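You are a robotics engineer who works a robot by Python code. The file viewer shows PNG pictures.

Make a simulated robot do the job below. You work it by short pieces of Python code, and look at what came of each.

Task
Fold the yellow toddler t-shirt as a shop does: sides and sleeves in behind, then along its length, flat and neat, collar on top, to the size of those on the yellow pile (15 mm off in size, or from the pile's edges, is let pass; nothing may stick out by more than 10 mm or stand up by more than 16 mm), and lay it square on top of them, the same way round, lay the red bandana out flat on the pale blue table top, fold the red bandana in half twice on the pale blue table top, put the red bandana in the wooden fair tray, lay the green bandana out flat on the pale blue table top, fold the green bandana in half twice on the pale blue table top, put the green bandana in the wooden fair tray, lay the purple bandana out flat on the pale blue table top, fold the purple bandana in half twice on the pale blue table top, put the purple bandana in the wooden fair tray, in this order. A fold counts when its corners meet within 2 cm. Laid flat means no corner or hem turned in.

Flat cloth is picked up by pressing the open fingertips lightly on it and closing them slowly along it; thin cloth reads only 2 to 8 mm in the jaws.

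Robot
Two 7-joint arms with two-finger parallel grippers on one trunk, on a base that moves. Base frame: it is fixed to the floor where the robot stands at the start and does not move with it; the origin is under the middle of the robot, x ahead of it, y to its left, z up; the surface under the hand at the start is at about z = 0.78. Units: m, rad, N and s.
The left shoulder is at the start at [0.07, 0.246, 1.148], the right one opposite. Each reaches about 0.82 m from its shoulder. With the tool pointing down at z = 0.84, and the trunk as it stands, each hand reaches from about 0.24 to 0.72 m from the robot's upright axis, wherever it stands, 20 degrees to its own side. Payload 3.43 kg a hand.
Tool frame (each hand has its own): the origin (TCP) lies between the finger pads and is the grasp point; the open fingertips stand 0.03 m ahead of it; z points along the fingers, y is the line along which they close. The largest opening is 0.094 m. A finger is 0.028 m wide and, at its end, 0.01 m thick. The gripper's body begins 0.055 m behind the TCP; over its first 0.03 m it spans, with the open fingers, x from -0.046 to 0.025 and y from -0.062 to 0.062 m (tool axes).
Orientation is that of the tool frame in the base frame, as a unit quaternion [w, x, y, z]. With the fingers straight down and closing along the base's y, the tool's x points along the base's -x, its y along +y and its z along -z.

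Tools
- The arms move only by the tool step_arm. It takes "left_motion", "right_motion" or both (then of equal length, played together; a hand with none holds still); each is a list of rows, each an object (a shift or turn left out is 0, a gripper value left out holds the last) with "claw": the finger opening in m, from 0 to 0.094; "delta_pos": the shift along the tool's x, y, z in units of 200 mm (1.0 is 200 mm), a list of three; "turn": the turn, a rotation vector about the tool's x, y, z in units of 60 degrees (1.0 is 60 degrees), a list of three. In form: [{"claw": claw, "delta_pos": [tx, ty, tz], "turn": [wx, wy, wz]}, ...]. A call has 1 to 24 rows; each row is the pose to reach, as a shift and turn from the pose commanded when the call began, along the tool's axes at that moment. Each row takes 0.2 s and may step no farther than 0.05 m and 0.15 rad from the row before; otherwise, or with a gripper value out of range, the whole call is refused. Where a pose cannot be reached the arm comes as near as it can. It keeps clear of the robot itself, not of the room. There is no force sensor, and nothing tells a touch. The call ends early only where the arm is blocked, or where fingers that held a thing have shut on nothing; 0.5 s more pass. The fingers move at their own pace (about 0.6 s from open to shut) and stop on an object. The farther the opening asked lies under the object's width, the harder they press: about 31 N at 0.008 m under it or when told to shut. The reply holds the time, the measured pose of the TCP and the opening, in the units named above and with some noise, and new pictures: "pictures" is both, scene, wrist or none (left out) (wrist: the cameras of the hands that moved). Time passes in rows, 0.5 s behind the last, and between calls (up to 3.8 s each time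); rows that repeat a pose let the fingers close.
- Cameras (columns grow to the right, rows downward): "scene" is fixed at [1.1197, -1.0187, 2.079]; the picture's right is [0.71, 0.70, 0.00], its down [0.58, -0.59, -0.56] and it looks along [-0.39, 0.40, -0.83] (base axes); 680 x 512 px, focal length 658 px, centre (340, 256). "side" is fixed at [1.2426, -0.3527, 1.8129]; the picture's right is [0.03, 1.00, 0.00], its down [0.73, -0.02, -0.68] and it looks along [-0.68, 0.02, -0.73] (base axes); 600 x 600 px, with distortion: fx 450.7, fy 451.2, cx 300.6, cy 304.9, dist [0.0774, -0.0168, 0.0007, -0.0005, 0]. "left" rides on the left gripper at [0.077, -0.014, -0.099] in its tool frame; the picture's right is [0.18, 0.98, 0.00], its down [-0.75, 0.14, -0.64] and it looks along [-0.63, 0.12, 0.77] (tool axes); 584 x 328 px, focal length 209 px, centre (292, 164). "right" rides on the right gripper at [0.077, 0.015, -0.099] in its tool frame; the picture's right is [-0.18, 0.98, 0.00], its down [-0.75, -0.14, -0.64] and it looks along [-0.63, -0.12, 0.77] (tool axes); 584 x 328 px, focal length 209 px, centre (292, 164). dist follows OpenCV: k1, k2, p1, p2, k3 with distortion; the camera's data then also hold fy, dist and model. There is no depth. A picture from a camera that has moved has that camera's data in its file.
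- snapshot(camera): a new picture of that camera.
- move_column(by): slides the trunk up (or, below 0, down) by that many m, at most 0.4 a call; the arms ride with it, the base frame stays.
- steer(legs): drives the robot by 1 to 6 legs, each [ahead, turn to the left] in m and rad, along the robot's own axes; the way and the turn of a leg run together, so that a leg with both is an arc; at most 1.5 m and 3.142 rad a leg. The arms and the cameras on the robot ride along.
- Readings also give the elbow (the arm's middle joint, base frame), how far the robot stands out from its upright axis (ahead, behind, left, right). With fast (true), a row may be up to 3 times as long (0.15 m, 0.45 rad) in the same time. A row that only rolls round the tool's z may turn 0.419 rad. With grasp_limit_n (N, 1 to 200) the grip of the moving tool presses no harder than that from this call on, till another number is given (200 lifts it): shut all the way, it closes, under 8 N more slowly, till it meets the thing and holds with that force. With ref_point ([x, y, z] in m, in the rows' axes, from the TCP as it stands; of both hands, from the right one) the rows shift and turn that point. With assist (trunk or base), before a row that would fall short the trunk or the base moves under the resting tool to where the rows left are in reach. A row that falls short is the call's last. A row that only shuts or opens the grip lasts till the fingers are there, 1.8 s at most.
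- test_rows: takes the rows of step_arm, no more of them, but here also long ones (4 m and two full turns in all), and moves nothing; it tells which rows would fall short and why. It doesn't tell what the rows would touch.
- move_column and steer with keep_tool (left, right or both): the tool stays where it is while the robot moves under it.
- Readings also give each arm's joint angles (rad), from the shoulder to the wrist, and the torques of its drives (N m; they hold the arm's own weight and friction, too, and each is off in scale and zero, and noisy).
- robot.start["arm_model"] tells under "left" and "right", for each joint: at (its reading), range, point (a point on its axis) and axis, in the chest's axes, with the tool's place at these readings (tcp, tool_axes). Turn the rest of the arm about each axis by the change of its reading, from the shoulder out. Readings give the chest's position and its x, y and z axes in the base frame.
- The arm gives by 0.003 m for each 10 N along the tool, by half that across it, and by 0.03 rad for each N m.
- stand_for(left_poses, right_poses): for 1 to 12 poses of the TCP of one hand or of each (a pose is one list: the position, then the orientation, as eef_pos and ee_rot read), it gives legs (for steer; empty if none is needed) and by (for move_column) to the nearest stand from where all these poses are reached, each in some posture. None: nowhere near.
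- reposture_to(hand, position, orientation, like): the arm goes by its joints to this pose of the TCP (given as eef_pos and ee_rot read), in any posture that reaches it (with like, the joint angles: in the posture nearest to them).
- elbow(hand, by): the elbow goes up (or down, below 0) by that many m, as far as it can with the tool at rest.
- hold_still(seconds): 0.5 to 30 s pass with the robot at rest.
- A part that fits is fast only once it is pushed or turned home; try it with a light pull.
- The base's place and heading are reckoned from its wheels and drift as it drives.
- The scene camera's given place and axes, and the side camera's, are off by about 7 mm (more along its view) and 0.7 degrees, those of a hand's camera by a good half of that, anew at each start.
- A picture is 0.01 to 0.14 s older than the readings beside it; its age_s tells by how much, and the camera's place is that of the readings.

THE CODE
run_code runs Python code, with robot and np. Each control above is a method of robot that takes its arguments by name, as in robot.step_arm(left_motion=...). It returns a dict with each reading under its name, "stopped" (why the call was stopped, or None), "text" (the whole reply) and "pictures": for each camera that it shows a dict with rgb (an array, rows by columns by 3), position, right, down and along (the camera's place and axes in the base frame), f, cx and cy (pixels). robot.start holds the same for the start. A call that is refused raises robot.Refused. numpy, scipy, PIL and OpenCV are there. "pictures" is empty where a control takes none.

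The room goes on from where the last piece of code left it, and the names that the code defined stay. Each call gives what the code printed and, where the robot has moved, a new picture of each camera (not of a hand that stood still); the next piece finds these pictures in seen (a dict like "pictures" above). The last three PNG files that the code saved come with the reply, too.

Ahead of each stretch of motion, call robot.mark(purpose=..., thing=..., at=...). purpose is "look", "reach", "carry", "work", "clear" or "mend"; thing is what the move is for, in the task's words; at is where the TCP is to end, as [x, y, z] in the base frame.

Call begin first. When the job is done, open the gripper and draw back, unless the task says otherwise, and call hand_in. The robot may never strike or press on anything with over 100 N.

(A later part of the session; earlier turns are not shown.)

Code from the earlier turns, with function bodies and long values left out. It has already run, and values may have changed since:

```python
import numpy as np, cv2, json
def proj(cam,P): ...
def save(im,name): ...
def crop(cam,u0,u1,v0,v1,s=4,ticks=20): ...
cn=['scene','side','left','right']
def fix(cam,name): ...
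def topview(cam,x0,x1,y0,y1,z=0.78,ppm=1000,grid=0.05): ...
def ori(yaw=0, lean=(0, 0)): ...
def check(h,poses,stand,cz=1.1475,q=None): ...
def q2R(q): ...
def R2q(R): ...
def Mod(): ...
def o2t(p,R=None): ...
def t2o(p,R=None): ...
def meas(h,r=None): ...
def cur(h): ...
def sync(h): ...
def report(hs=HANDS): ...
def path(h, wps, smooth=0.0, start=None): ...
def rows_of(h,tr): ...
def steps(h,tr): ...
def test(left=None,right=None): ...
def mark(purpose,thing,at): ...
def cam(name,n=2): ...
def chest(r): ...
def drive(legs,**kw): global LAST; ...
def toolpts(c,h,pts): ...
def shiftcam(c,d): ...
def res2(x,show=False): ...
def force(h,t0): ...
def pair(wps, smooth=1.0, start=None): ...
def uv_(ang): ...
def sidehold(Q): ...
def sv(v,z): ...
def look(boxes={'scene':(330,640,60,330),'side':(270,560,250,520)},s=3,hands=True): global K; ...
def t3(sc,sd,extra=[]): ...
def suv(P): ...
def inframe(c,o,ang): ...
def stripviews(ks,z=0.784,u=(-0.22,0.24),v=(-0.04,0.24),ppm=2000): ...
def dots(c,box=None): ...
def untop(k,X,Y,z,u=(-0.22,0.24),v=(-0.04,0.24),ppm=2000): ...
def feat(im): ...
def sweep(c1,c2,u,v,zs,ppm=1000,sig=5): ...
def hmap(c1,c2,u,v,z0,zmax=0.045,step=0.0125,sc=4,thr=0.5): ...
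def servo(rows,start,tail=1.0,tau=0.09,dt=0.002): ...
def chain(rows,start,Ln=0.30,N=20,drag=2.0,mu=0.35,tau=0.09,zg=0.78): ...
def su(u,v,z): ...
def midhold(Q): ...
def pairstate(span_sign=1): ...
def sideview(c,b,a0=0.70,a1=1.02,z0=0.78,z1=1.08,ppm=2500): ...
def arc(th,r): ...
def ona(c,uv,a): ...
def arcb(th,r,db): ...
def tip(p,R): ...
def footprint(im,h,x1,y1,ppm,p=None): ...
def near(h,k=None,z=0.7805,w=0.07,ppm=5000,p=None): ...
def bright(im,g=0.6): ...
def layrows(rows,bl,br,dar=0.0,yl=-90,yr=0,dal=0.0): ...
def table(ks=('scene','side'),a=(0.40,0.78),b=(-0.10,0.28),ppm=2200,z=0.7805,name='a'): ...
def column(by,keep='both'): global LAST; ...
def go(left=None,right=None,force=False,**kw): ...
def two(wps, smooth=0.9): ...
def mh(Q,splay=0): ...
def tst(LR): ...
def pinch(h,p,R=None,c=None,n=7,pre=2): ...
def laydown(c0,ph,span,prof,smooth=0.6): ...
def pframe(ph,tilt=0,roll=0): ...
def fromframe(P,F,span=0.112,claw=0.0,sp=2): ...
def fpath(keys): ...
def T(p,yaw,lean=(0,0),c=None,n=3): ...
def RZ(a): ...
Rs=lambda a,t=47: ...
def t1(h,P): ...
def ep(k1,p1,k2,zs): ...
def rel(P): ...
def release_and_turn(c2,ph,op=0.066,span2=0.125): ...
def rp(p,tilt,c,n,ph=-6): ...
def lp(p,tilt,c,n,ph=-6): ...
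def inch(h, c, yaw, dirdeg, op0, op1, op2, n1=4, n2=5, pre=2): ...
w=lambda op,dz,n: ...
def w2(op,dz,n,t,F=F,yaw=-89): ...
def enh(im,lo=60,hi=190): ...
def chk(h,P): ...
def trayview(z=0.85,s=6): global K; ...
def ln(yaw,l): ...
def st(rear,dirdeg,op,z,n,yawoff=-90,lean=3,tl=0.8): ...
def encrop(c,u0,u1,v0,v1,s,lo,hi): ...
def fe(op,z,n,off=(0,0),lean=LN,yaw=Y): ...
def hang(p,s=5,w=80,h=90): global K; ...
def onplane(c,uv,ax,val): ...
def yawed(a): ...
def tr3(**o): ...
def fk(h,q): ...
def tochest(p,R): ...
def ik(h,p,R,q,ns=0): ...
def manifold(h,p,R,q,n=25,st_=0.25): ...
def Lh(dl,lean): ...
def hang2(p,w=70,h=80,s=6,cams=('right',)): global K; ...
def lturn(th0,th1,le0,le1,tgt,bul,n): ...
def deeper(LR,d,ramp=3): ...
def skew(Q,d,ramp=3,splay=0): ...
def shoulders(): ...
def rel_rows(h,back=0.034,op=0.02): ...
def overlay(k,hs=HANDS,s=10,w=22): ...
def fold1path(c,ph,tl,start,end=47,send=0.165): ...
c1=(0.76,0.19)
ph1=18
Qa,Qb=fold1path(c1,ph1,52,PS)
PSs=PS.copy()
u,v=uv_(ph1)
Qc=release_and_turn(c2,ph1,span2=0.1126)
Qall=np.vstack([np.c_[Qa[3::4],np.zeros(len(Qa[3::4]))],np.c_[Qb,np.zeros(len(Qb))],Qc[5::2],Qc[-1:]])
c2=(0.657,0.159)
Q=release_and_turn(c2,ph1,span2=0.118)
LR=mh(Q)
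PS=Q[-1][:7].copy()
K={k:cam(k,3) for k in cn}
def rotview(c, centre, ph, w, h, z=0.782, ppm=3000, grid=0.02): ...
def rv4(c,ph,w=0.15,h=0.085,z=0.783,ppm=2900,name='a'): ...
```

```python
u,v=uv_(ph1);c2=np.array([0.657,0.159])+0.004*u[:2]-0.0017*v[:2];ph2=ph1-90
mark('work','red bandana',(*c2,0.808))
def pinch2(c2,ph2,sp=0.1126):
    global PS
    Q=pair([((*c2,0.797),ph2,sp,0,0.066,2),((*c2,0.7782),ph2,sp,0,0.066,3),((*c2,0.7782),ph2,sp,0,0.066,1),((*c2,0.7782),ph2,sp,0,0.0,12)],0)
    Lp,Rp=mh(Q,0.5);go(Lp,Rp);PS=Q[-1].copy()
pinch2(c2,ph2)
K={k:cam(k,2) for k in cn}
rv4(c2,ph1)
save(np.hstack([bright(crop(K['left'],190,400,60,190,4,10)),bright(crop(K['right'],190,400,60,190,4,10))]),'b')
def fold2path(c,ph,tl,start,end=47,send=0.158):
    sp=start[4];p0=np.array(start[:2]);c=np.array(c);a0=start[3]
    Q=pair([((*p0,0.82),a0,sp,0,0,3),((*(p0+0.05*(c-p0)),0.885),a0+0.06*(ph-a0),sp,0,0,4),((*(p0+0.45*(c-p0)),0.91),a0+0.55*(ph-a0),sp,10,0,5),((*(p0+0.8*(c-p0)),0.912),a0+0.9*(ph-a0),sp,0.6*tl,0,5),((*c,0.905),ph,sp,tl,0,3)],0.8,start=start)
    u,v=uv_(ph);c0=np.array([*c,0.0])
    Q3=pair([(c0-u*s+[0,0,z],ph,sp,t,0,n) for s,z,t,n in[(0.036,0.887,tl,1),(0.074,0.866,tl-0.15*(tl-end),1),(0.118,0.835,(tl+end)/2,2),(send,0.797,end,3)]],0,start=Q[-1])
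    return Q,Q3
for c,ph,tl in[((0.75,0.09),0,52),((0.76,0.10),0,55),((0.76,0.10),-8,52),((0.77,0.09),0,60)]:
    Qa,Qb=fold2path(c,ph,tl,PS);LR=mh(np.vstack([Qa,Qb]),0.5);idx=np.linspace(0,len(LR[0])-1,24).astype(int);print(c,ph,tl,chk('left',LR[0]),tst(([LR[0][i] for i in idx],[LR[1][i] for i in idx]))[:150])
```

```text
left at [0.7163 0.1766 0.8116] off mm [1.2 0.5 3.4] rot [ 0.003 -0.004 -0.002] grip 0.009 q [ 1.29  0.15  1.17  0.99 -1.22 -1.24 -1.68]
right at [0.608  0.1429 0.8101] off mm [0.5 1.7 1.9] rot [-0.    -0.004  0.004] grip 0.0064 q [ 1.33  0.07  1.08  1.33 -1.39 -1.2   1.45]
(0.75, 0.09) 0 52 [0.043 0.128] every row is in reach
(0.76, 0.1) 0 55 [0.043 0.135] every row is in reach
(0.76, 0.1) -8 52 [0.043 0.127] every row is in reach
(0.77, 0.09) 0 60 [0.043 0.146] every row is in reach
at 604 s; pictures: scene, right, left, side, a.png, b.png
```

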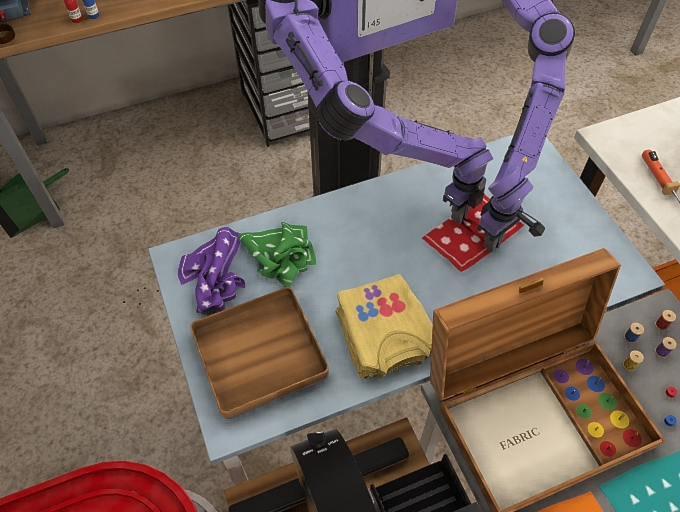

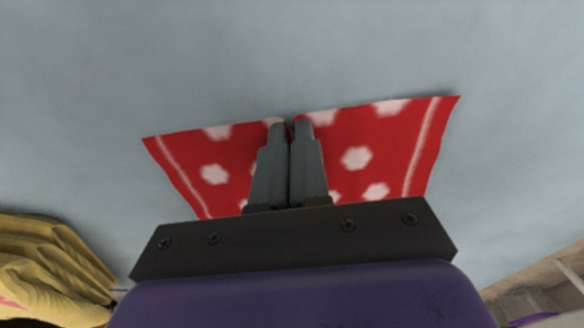

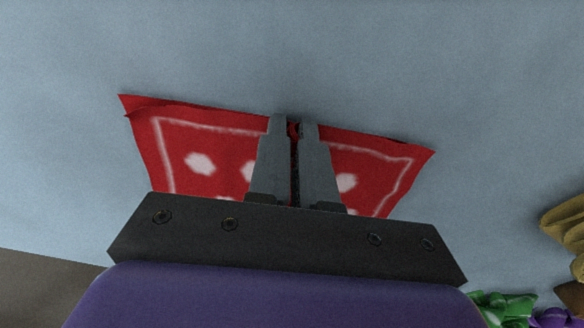

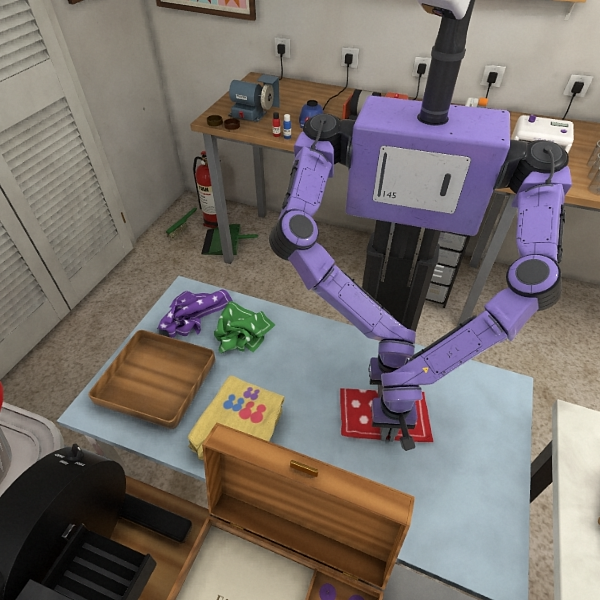

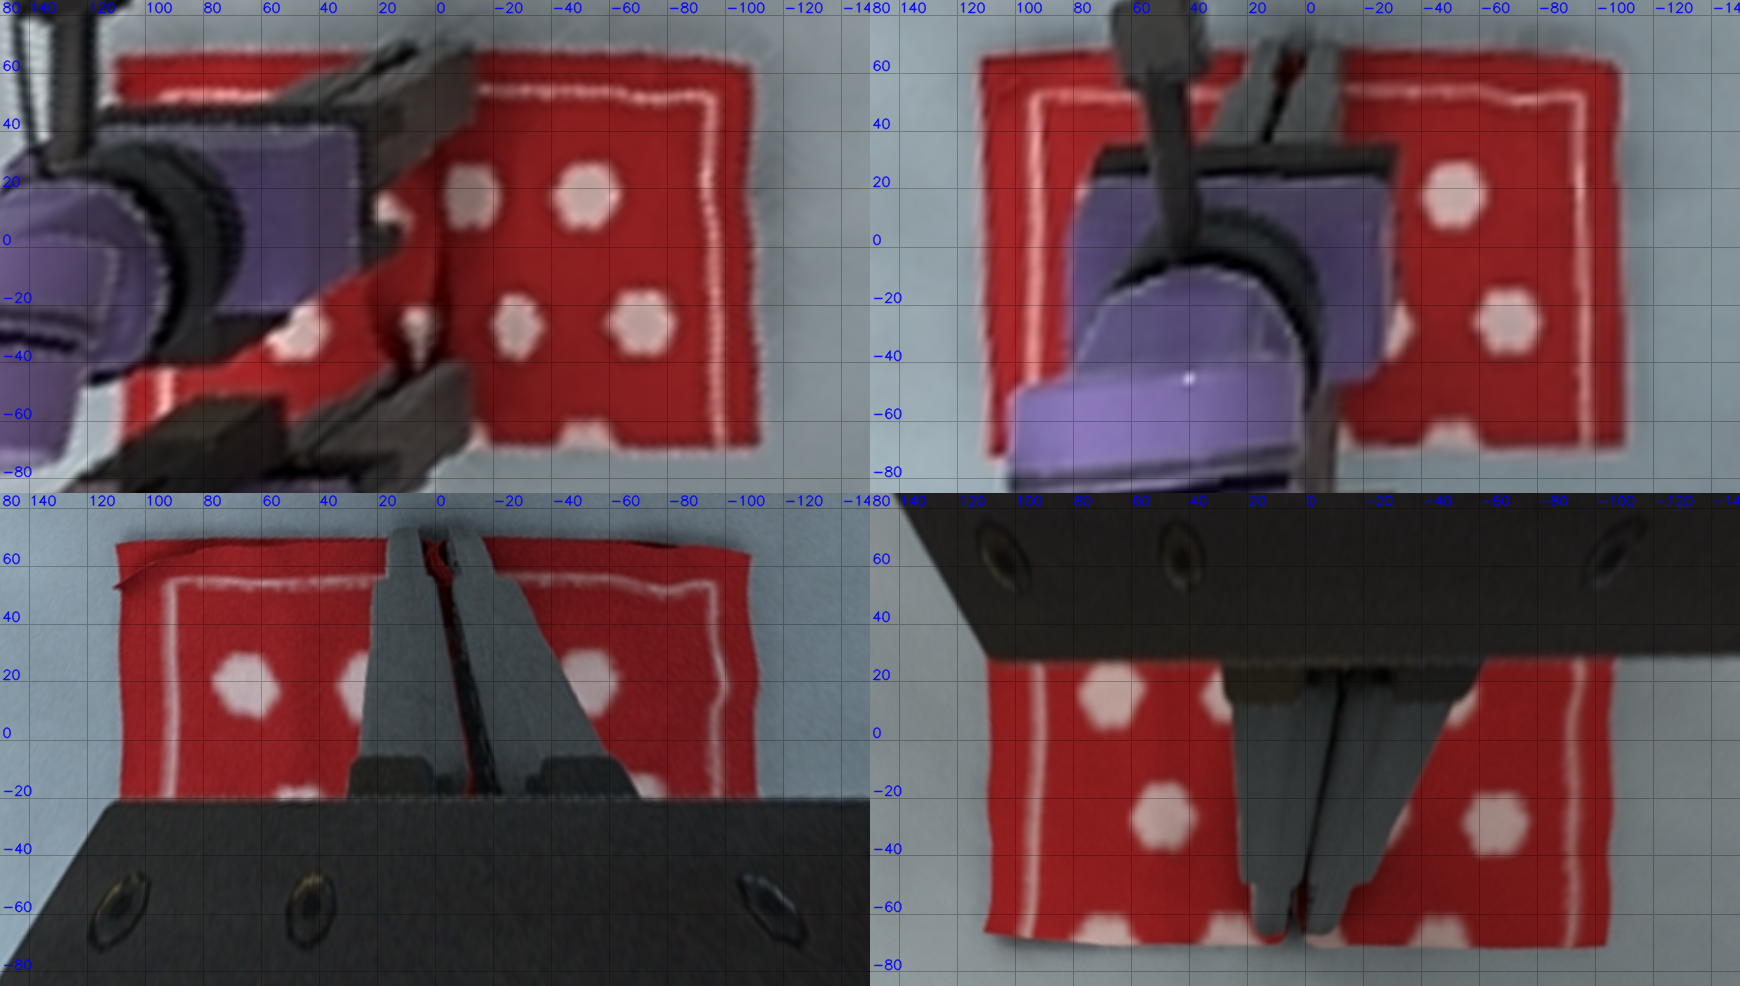

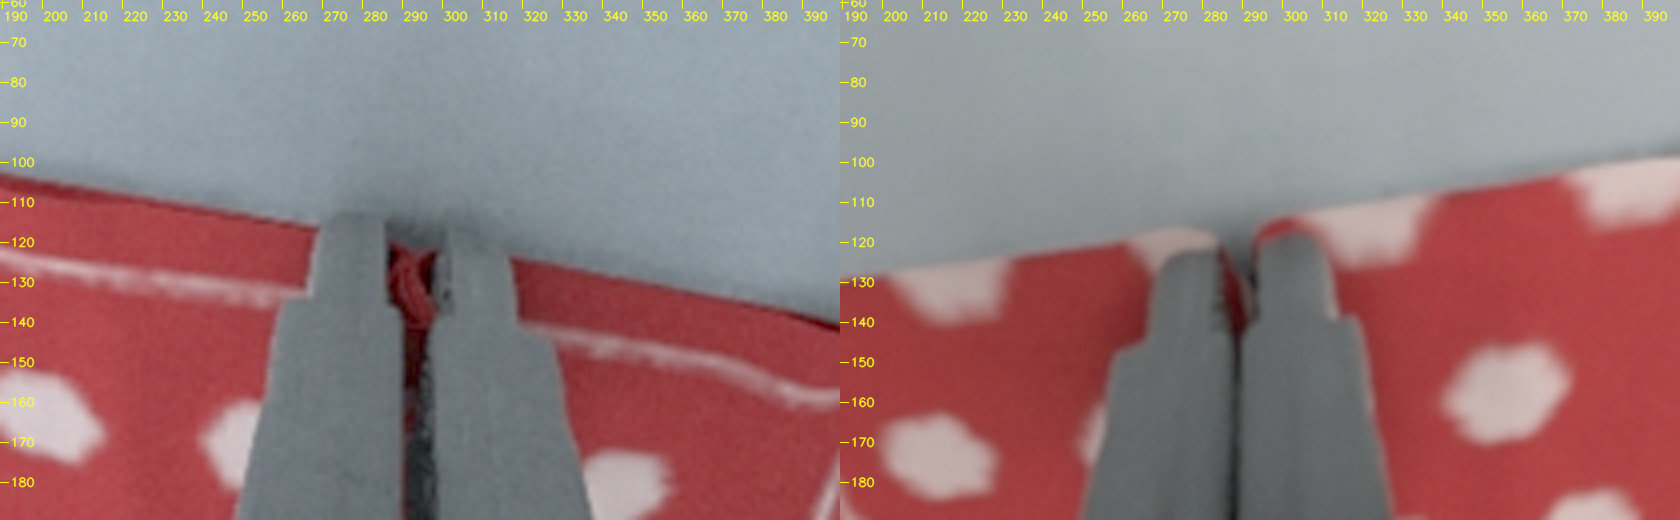

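```python
Qa,Qb=fold2path((0.755,0.09),0,55,PS)
LR=mh(Qa,0.5);mark('work','red bandana',LR[1][-1][0]);go(*LR);PS=Qa[-1].copy()
hang2([0.755,0.09,0.86],w=60,h=60,s=7,cams=('left','right'))
```

```text
left at [0.7318 0.1475 0.9207] off mm [ 1.4  0.9 -1.5] rot [ 0.004  0.    -0.007] grip 0.0087 q [ 1.43  0.35  1.05  1.71 -2.54 -1.32  0.74]
right at [0.731  0.0353 0.921 ] off mm [ 0.6  1.9 -1.2] rot [-0.007 -0.005  0.001] grip 0.0035 q [ 1.54  0.39  0.91  1.8  -2.44 -1.44  0.96]
at 611 s; pictures: scene, right, left, side, a.png, b.png
```

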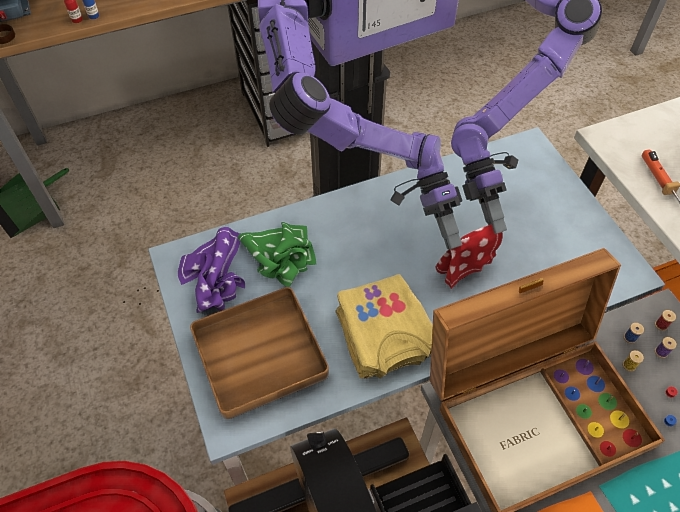

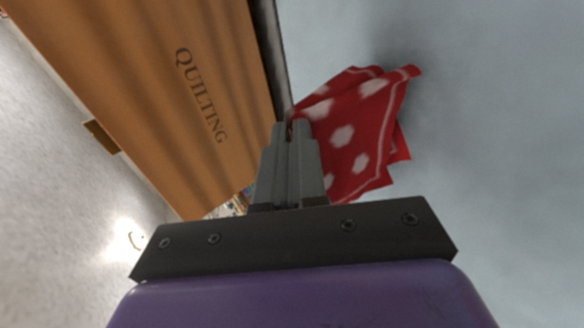

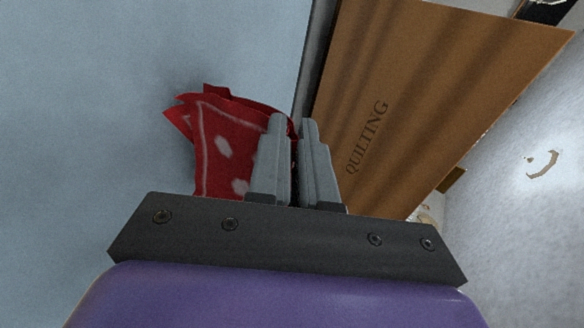

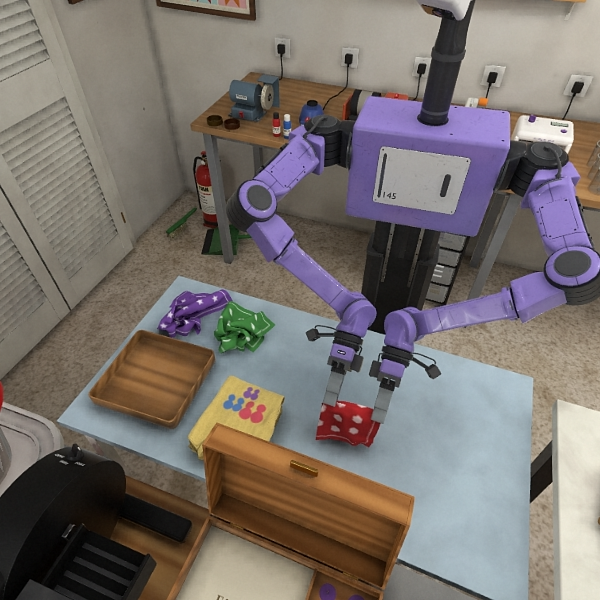

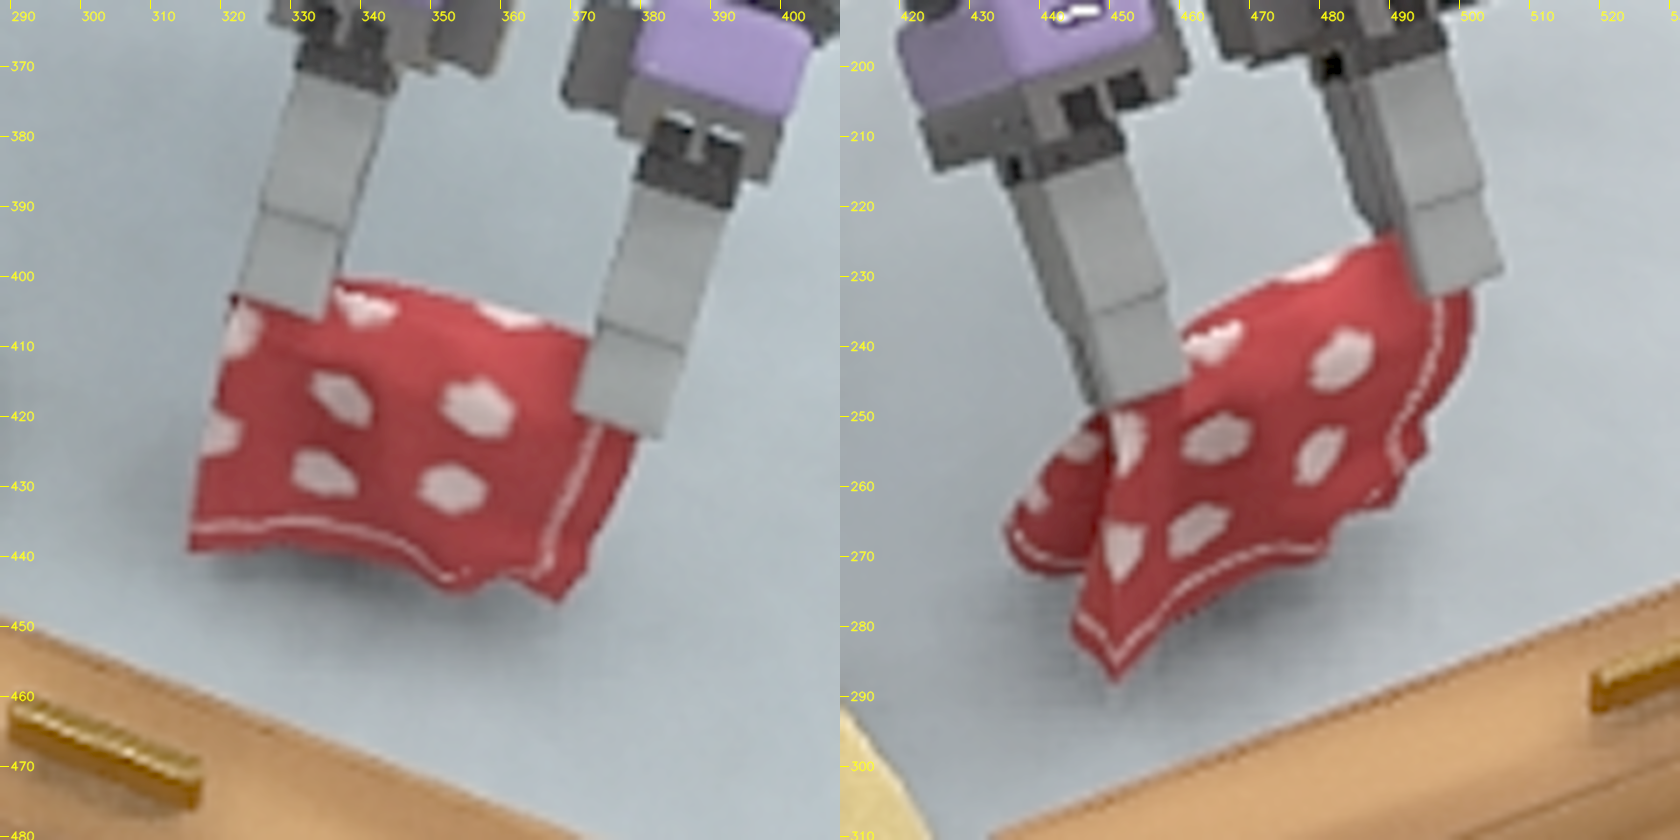

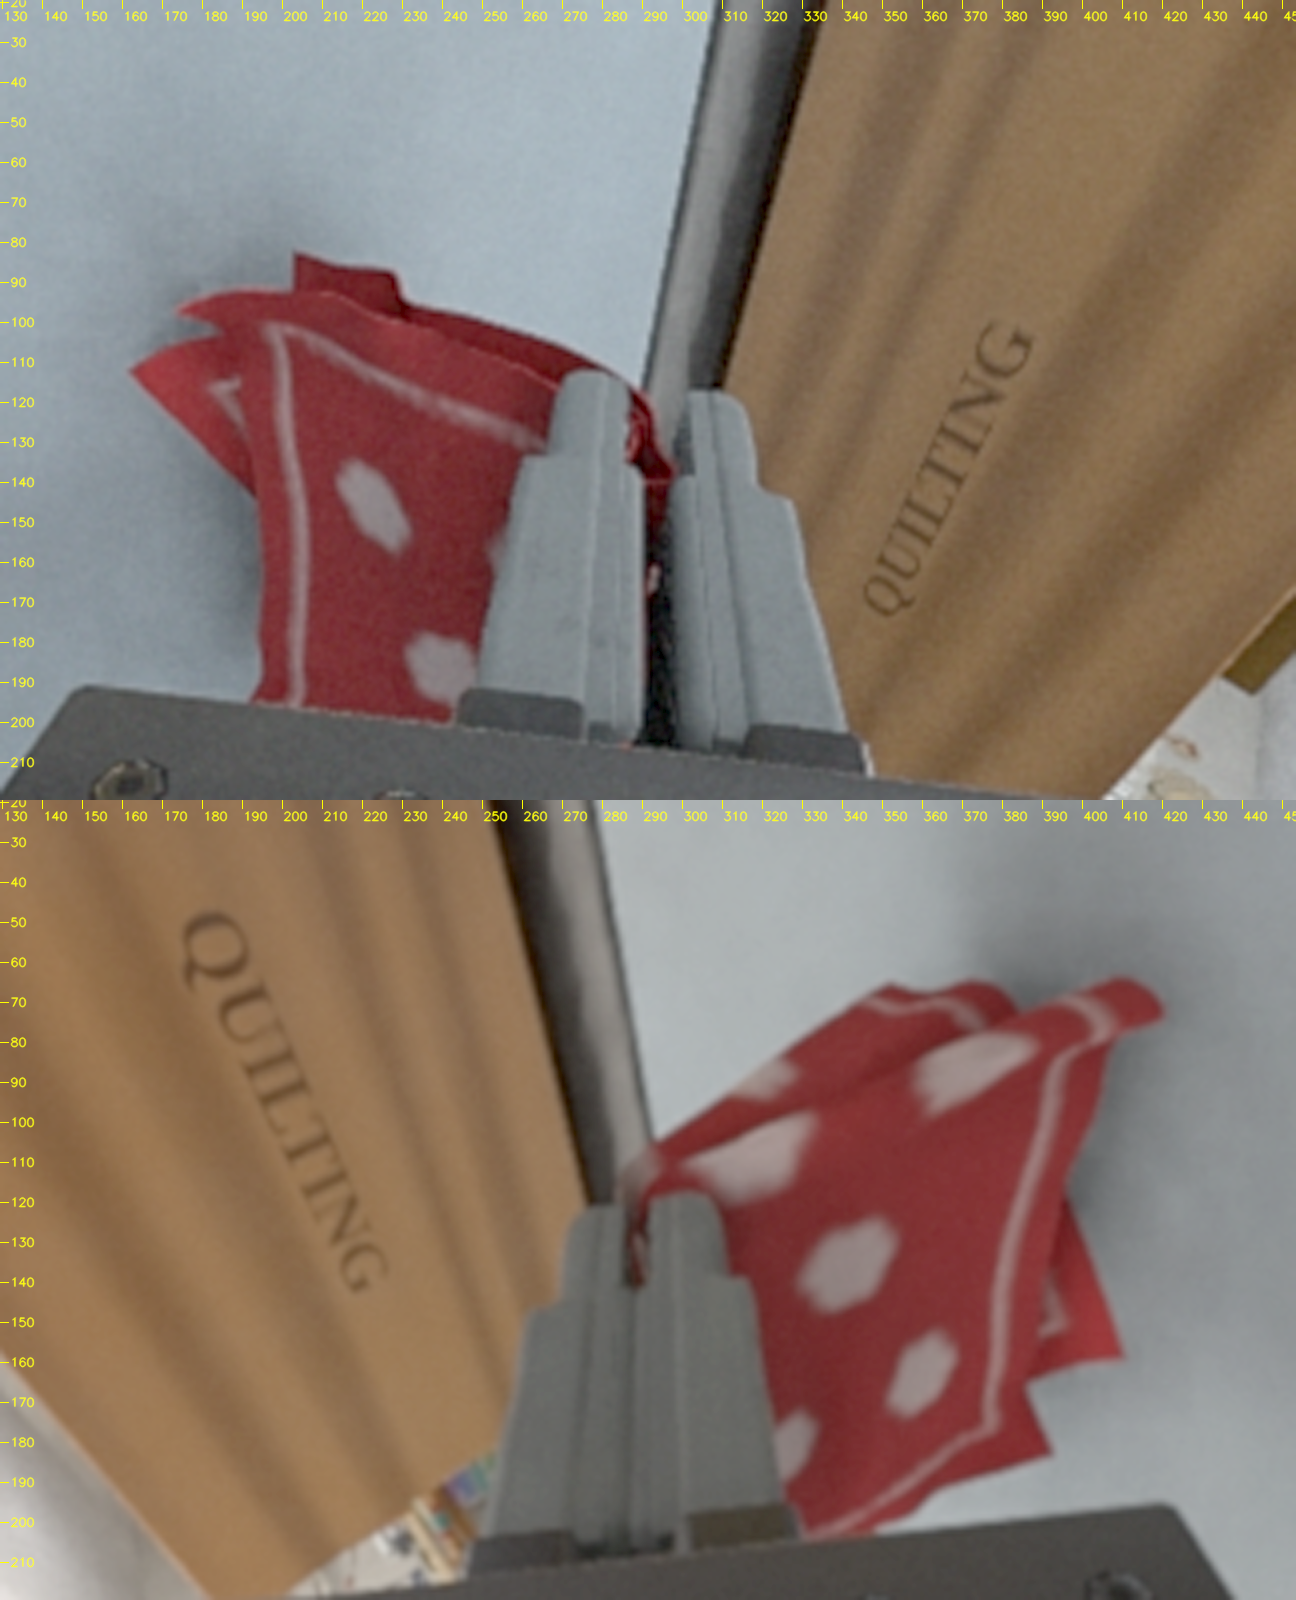

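```python
K={k:cam(k,2) for k in cn}
save(np.hstack([cv2.convertScaleAbs(crop(K['left'],150,310,65,205,6,10),alpha=1.6,beta=-10),cv2.convertScaleAbs(crop(K['right'],290,430,55,195,6,10),alpha=1.6,beta=-10)]),'a')
tr3(left=(162,112),right=(410,158.5))
tr3(left=(174,97),right=(392.5,182.5))
tr3(left=(203,83),side=(368,446.5))
tr3(side=(315.5,439),scene=(451,288))
tr3(right=(420,72),scene=(437,270))
```

```text
[0.7316 0.1176 0.7791] [(-2.3, 0.2), (-1.9, -0.3)] {'scene': (472.2, 259.4), 'side': (360.1, 433.5)}
[0.7334 0.1404 0.8012] [(-2.4, 0.0), (-1.7, -0.3)] {'scene': (482.6, 251.8), 'side': (370.0, 433.0)}
[0.7663 0.1447 0.7981] [(-0.0, 0.1), (0.0, 0.0)] {'scene': (490.8, 262.7), 'right': (368.7, 169.9)}
[0.7961 0.0241 0.8024] [(0.0, -0.1), (0.0, 0.1)] {'left': (231.4, 167.3), 'right': (348.7, 67.4)}
[0.7326 0.0228 0.7891] [(0.5, -1.1), (0.3, -0.2)] {'side': (323.5, 418.7), 'left': (183.0, 187.2)}
at 611 s; pictures: a.png
```

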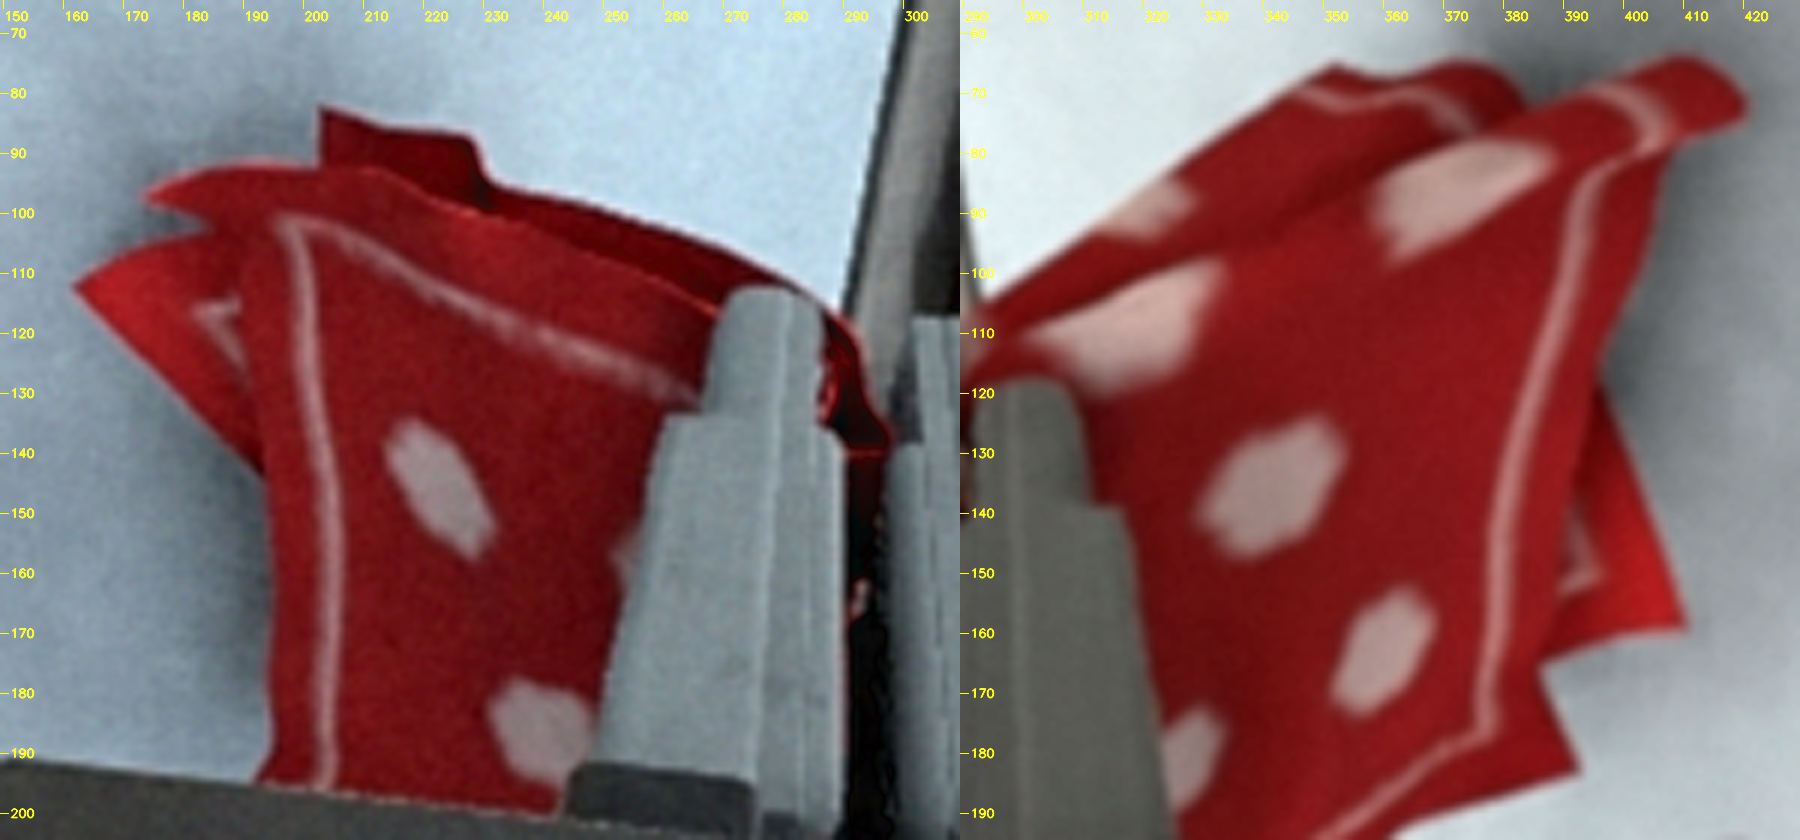

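```python
Q=pair([((0.72,0.09,0.93),0,0.1126,30,0,4),((0.665,0.09,0.922),0,0.1126,0,0,5)],0.7)
LR=mh(Q,0.5);mark('mend','red bandana',LR[1][-1][0]);go(*LR);PS=Q[-1].copy()
hang2([0.665,0.09,0.86],w=60,h=60,s=7,cams=('left','right'))
```

```text
left at [0.6662 0.1486 0.9504] off mm [ 1.2  2.  -1.6] rot [-0.001  0.004 -0.003] grip 0.0087 q [ 1.59  0.34  1.22  1.54 -1.12 -1.45 -0.05]
right at [0.6655 0.0359 0.9506] off mm [ 0.5  2.5 -1.4] rot [-0.001 -0.007  0.004] grip 0.0035 q [ 1.7   0.46  1.09  1.68 -1.12 -1.33  0.05]
at 614 s; pictures: scene, right, left, side, a.png, b.png
```

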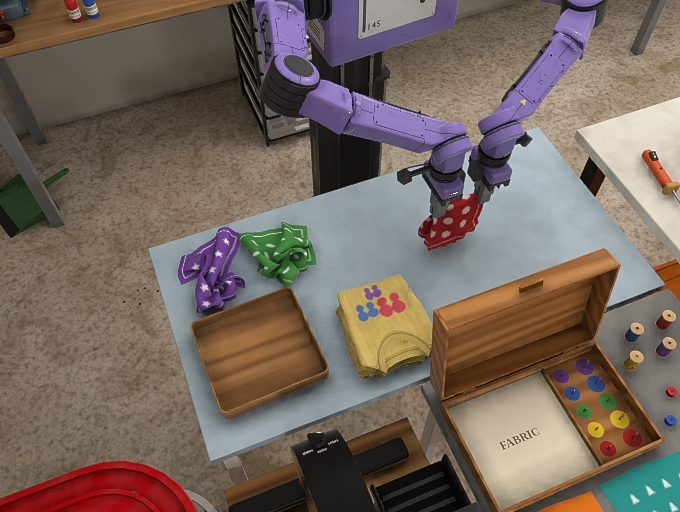

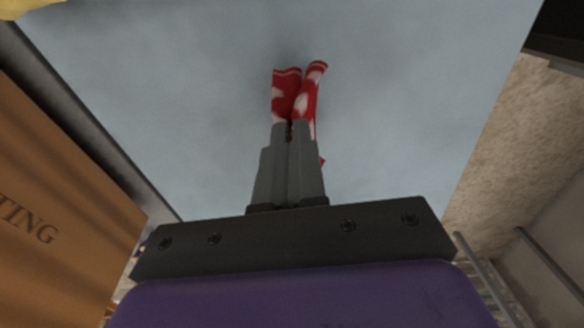

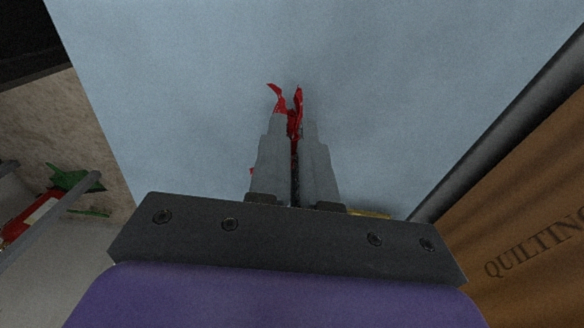

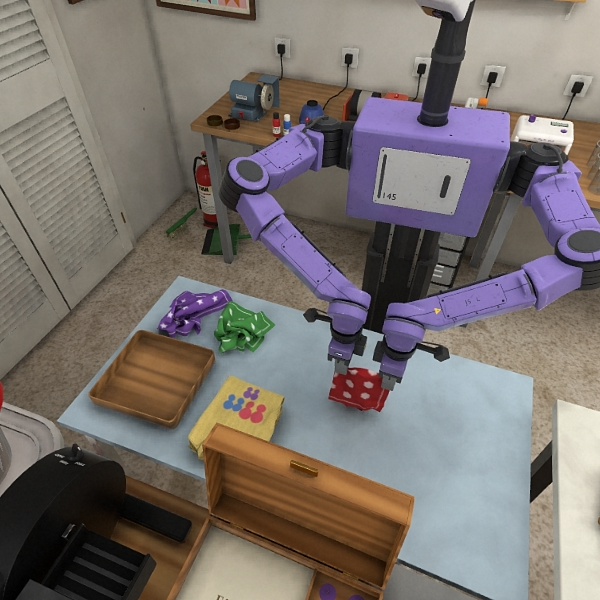

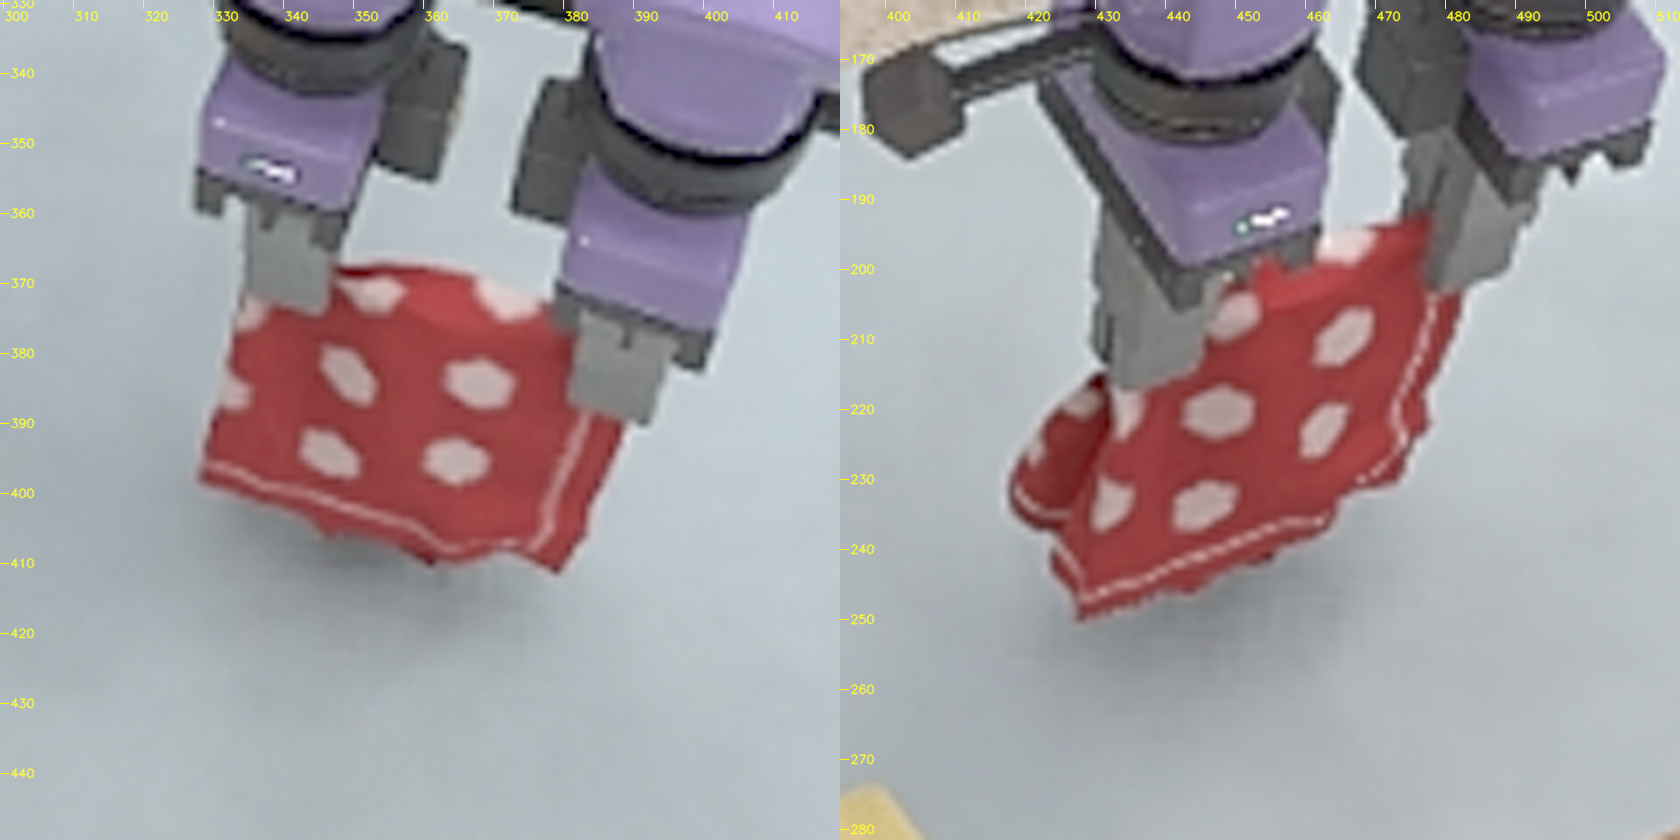

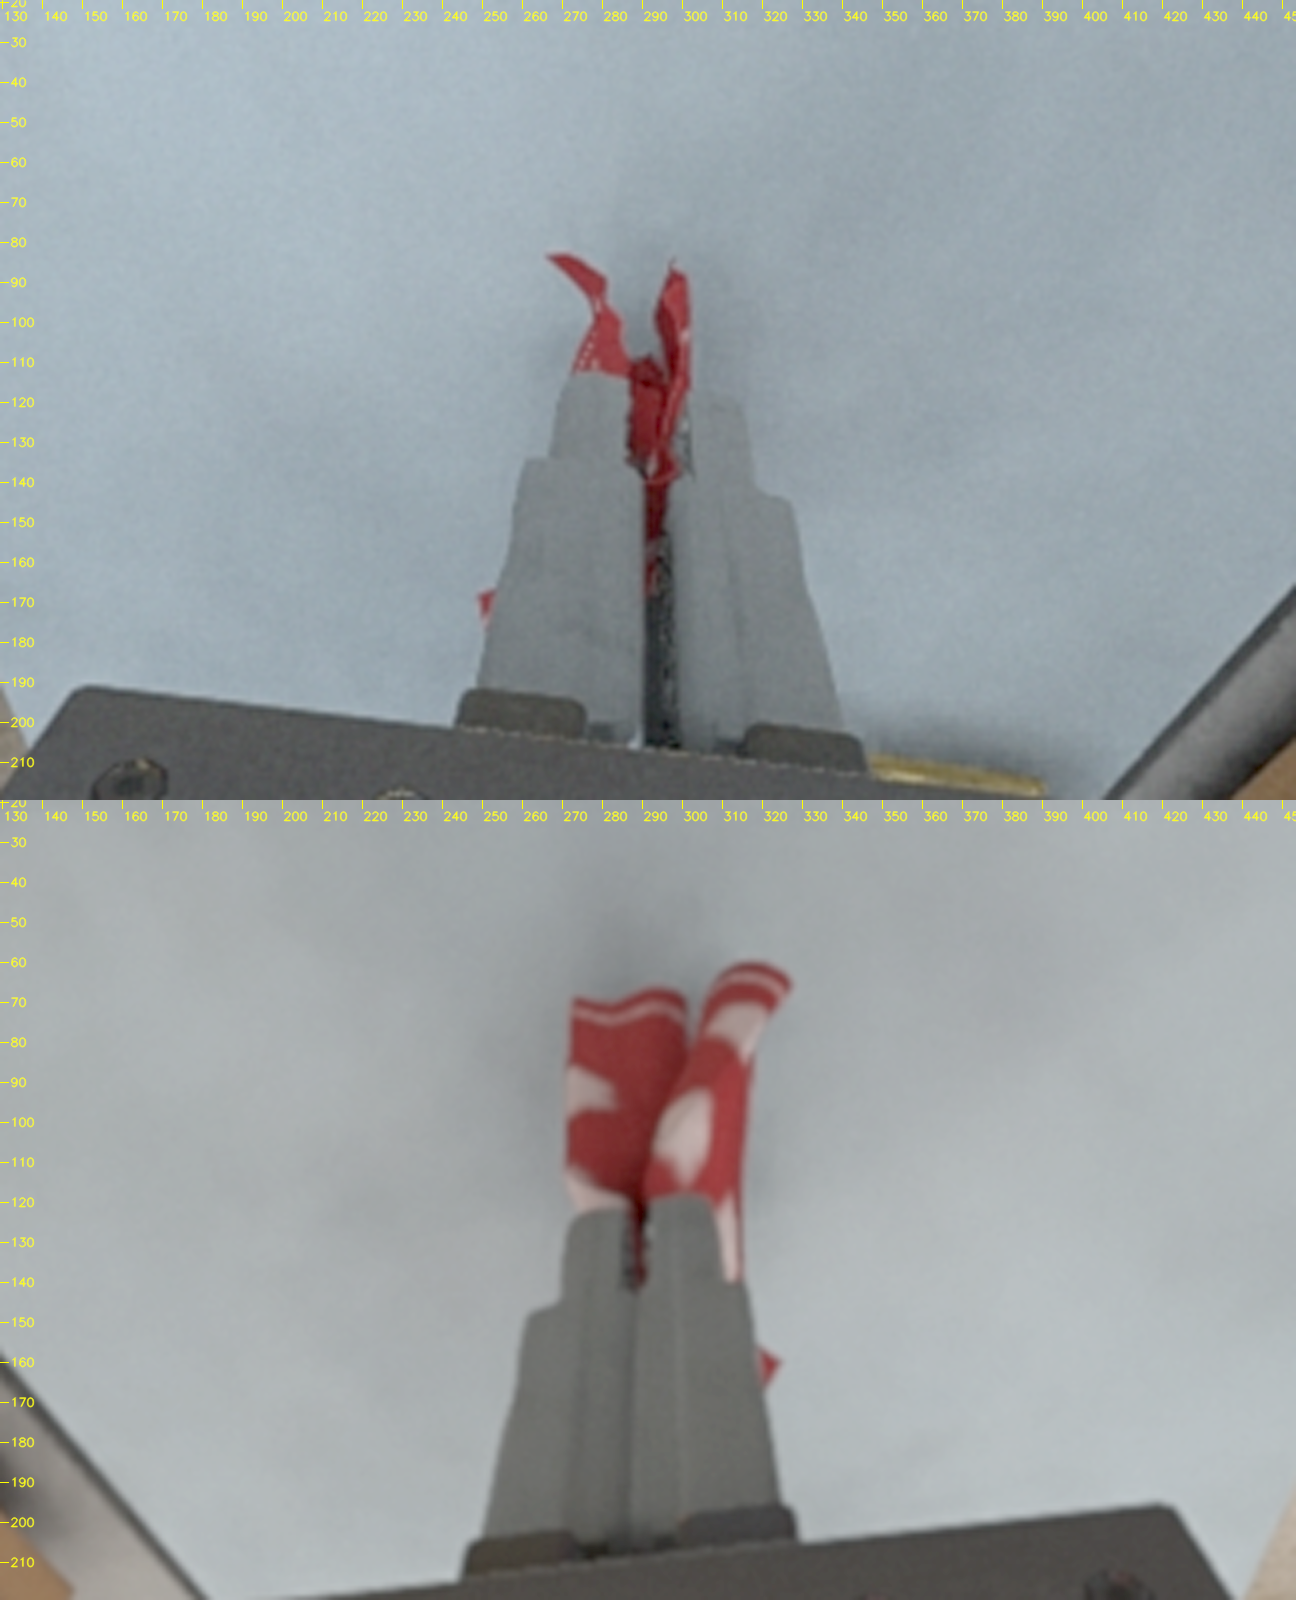

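```python
Q=pair([((0.665,0.09,0.835),0,0.1126,0,0,7)],0)
LR=mh(Q,0.5);go(*LR);PS=Q[-1].copy()
hang2([0.665,0.09,0.81],w=60,h=60,s=7,cams=('left','right'))
```

```text
left at [0.6661 0.1481 0.8632] off mm [ 1.1  1.5 -1.8] rot [-0.001  0.004 -0.006] grip 0.0087 q [ 1.42  0.27  1.16  1.38 -1.27 -1.3  -0.13]
right at [0.6657 0.0347 0.8631] off mm [ 0.7  1.3 -1.9] rot [-0.001 -0.007  0.004] grip 0.0035 q [ 1.51  0.39  1.04  1.53 -1.29 -1.19  0.  ]
at 616 s; pictures: scene, right, left, side, a.png, b.png
```

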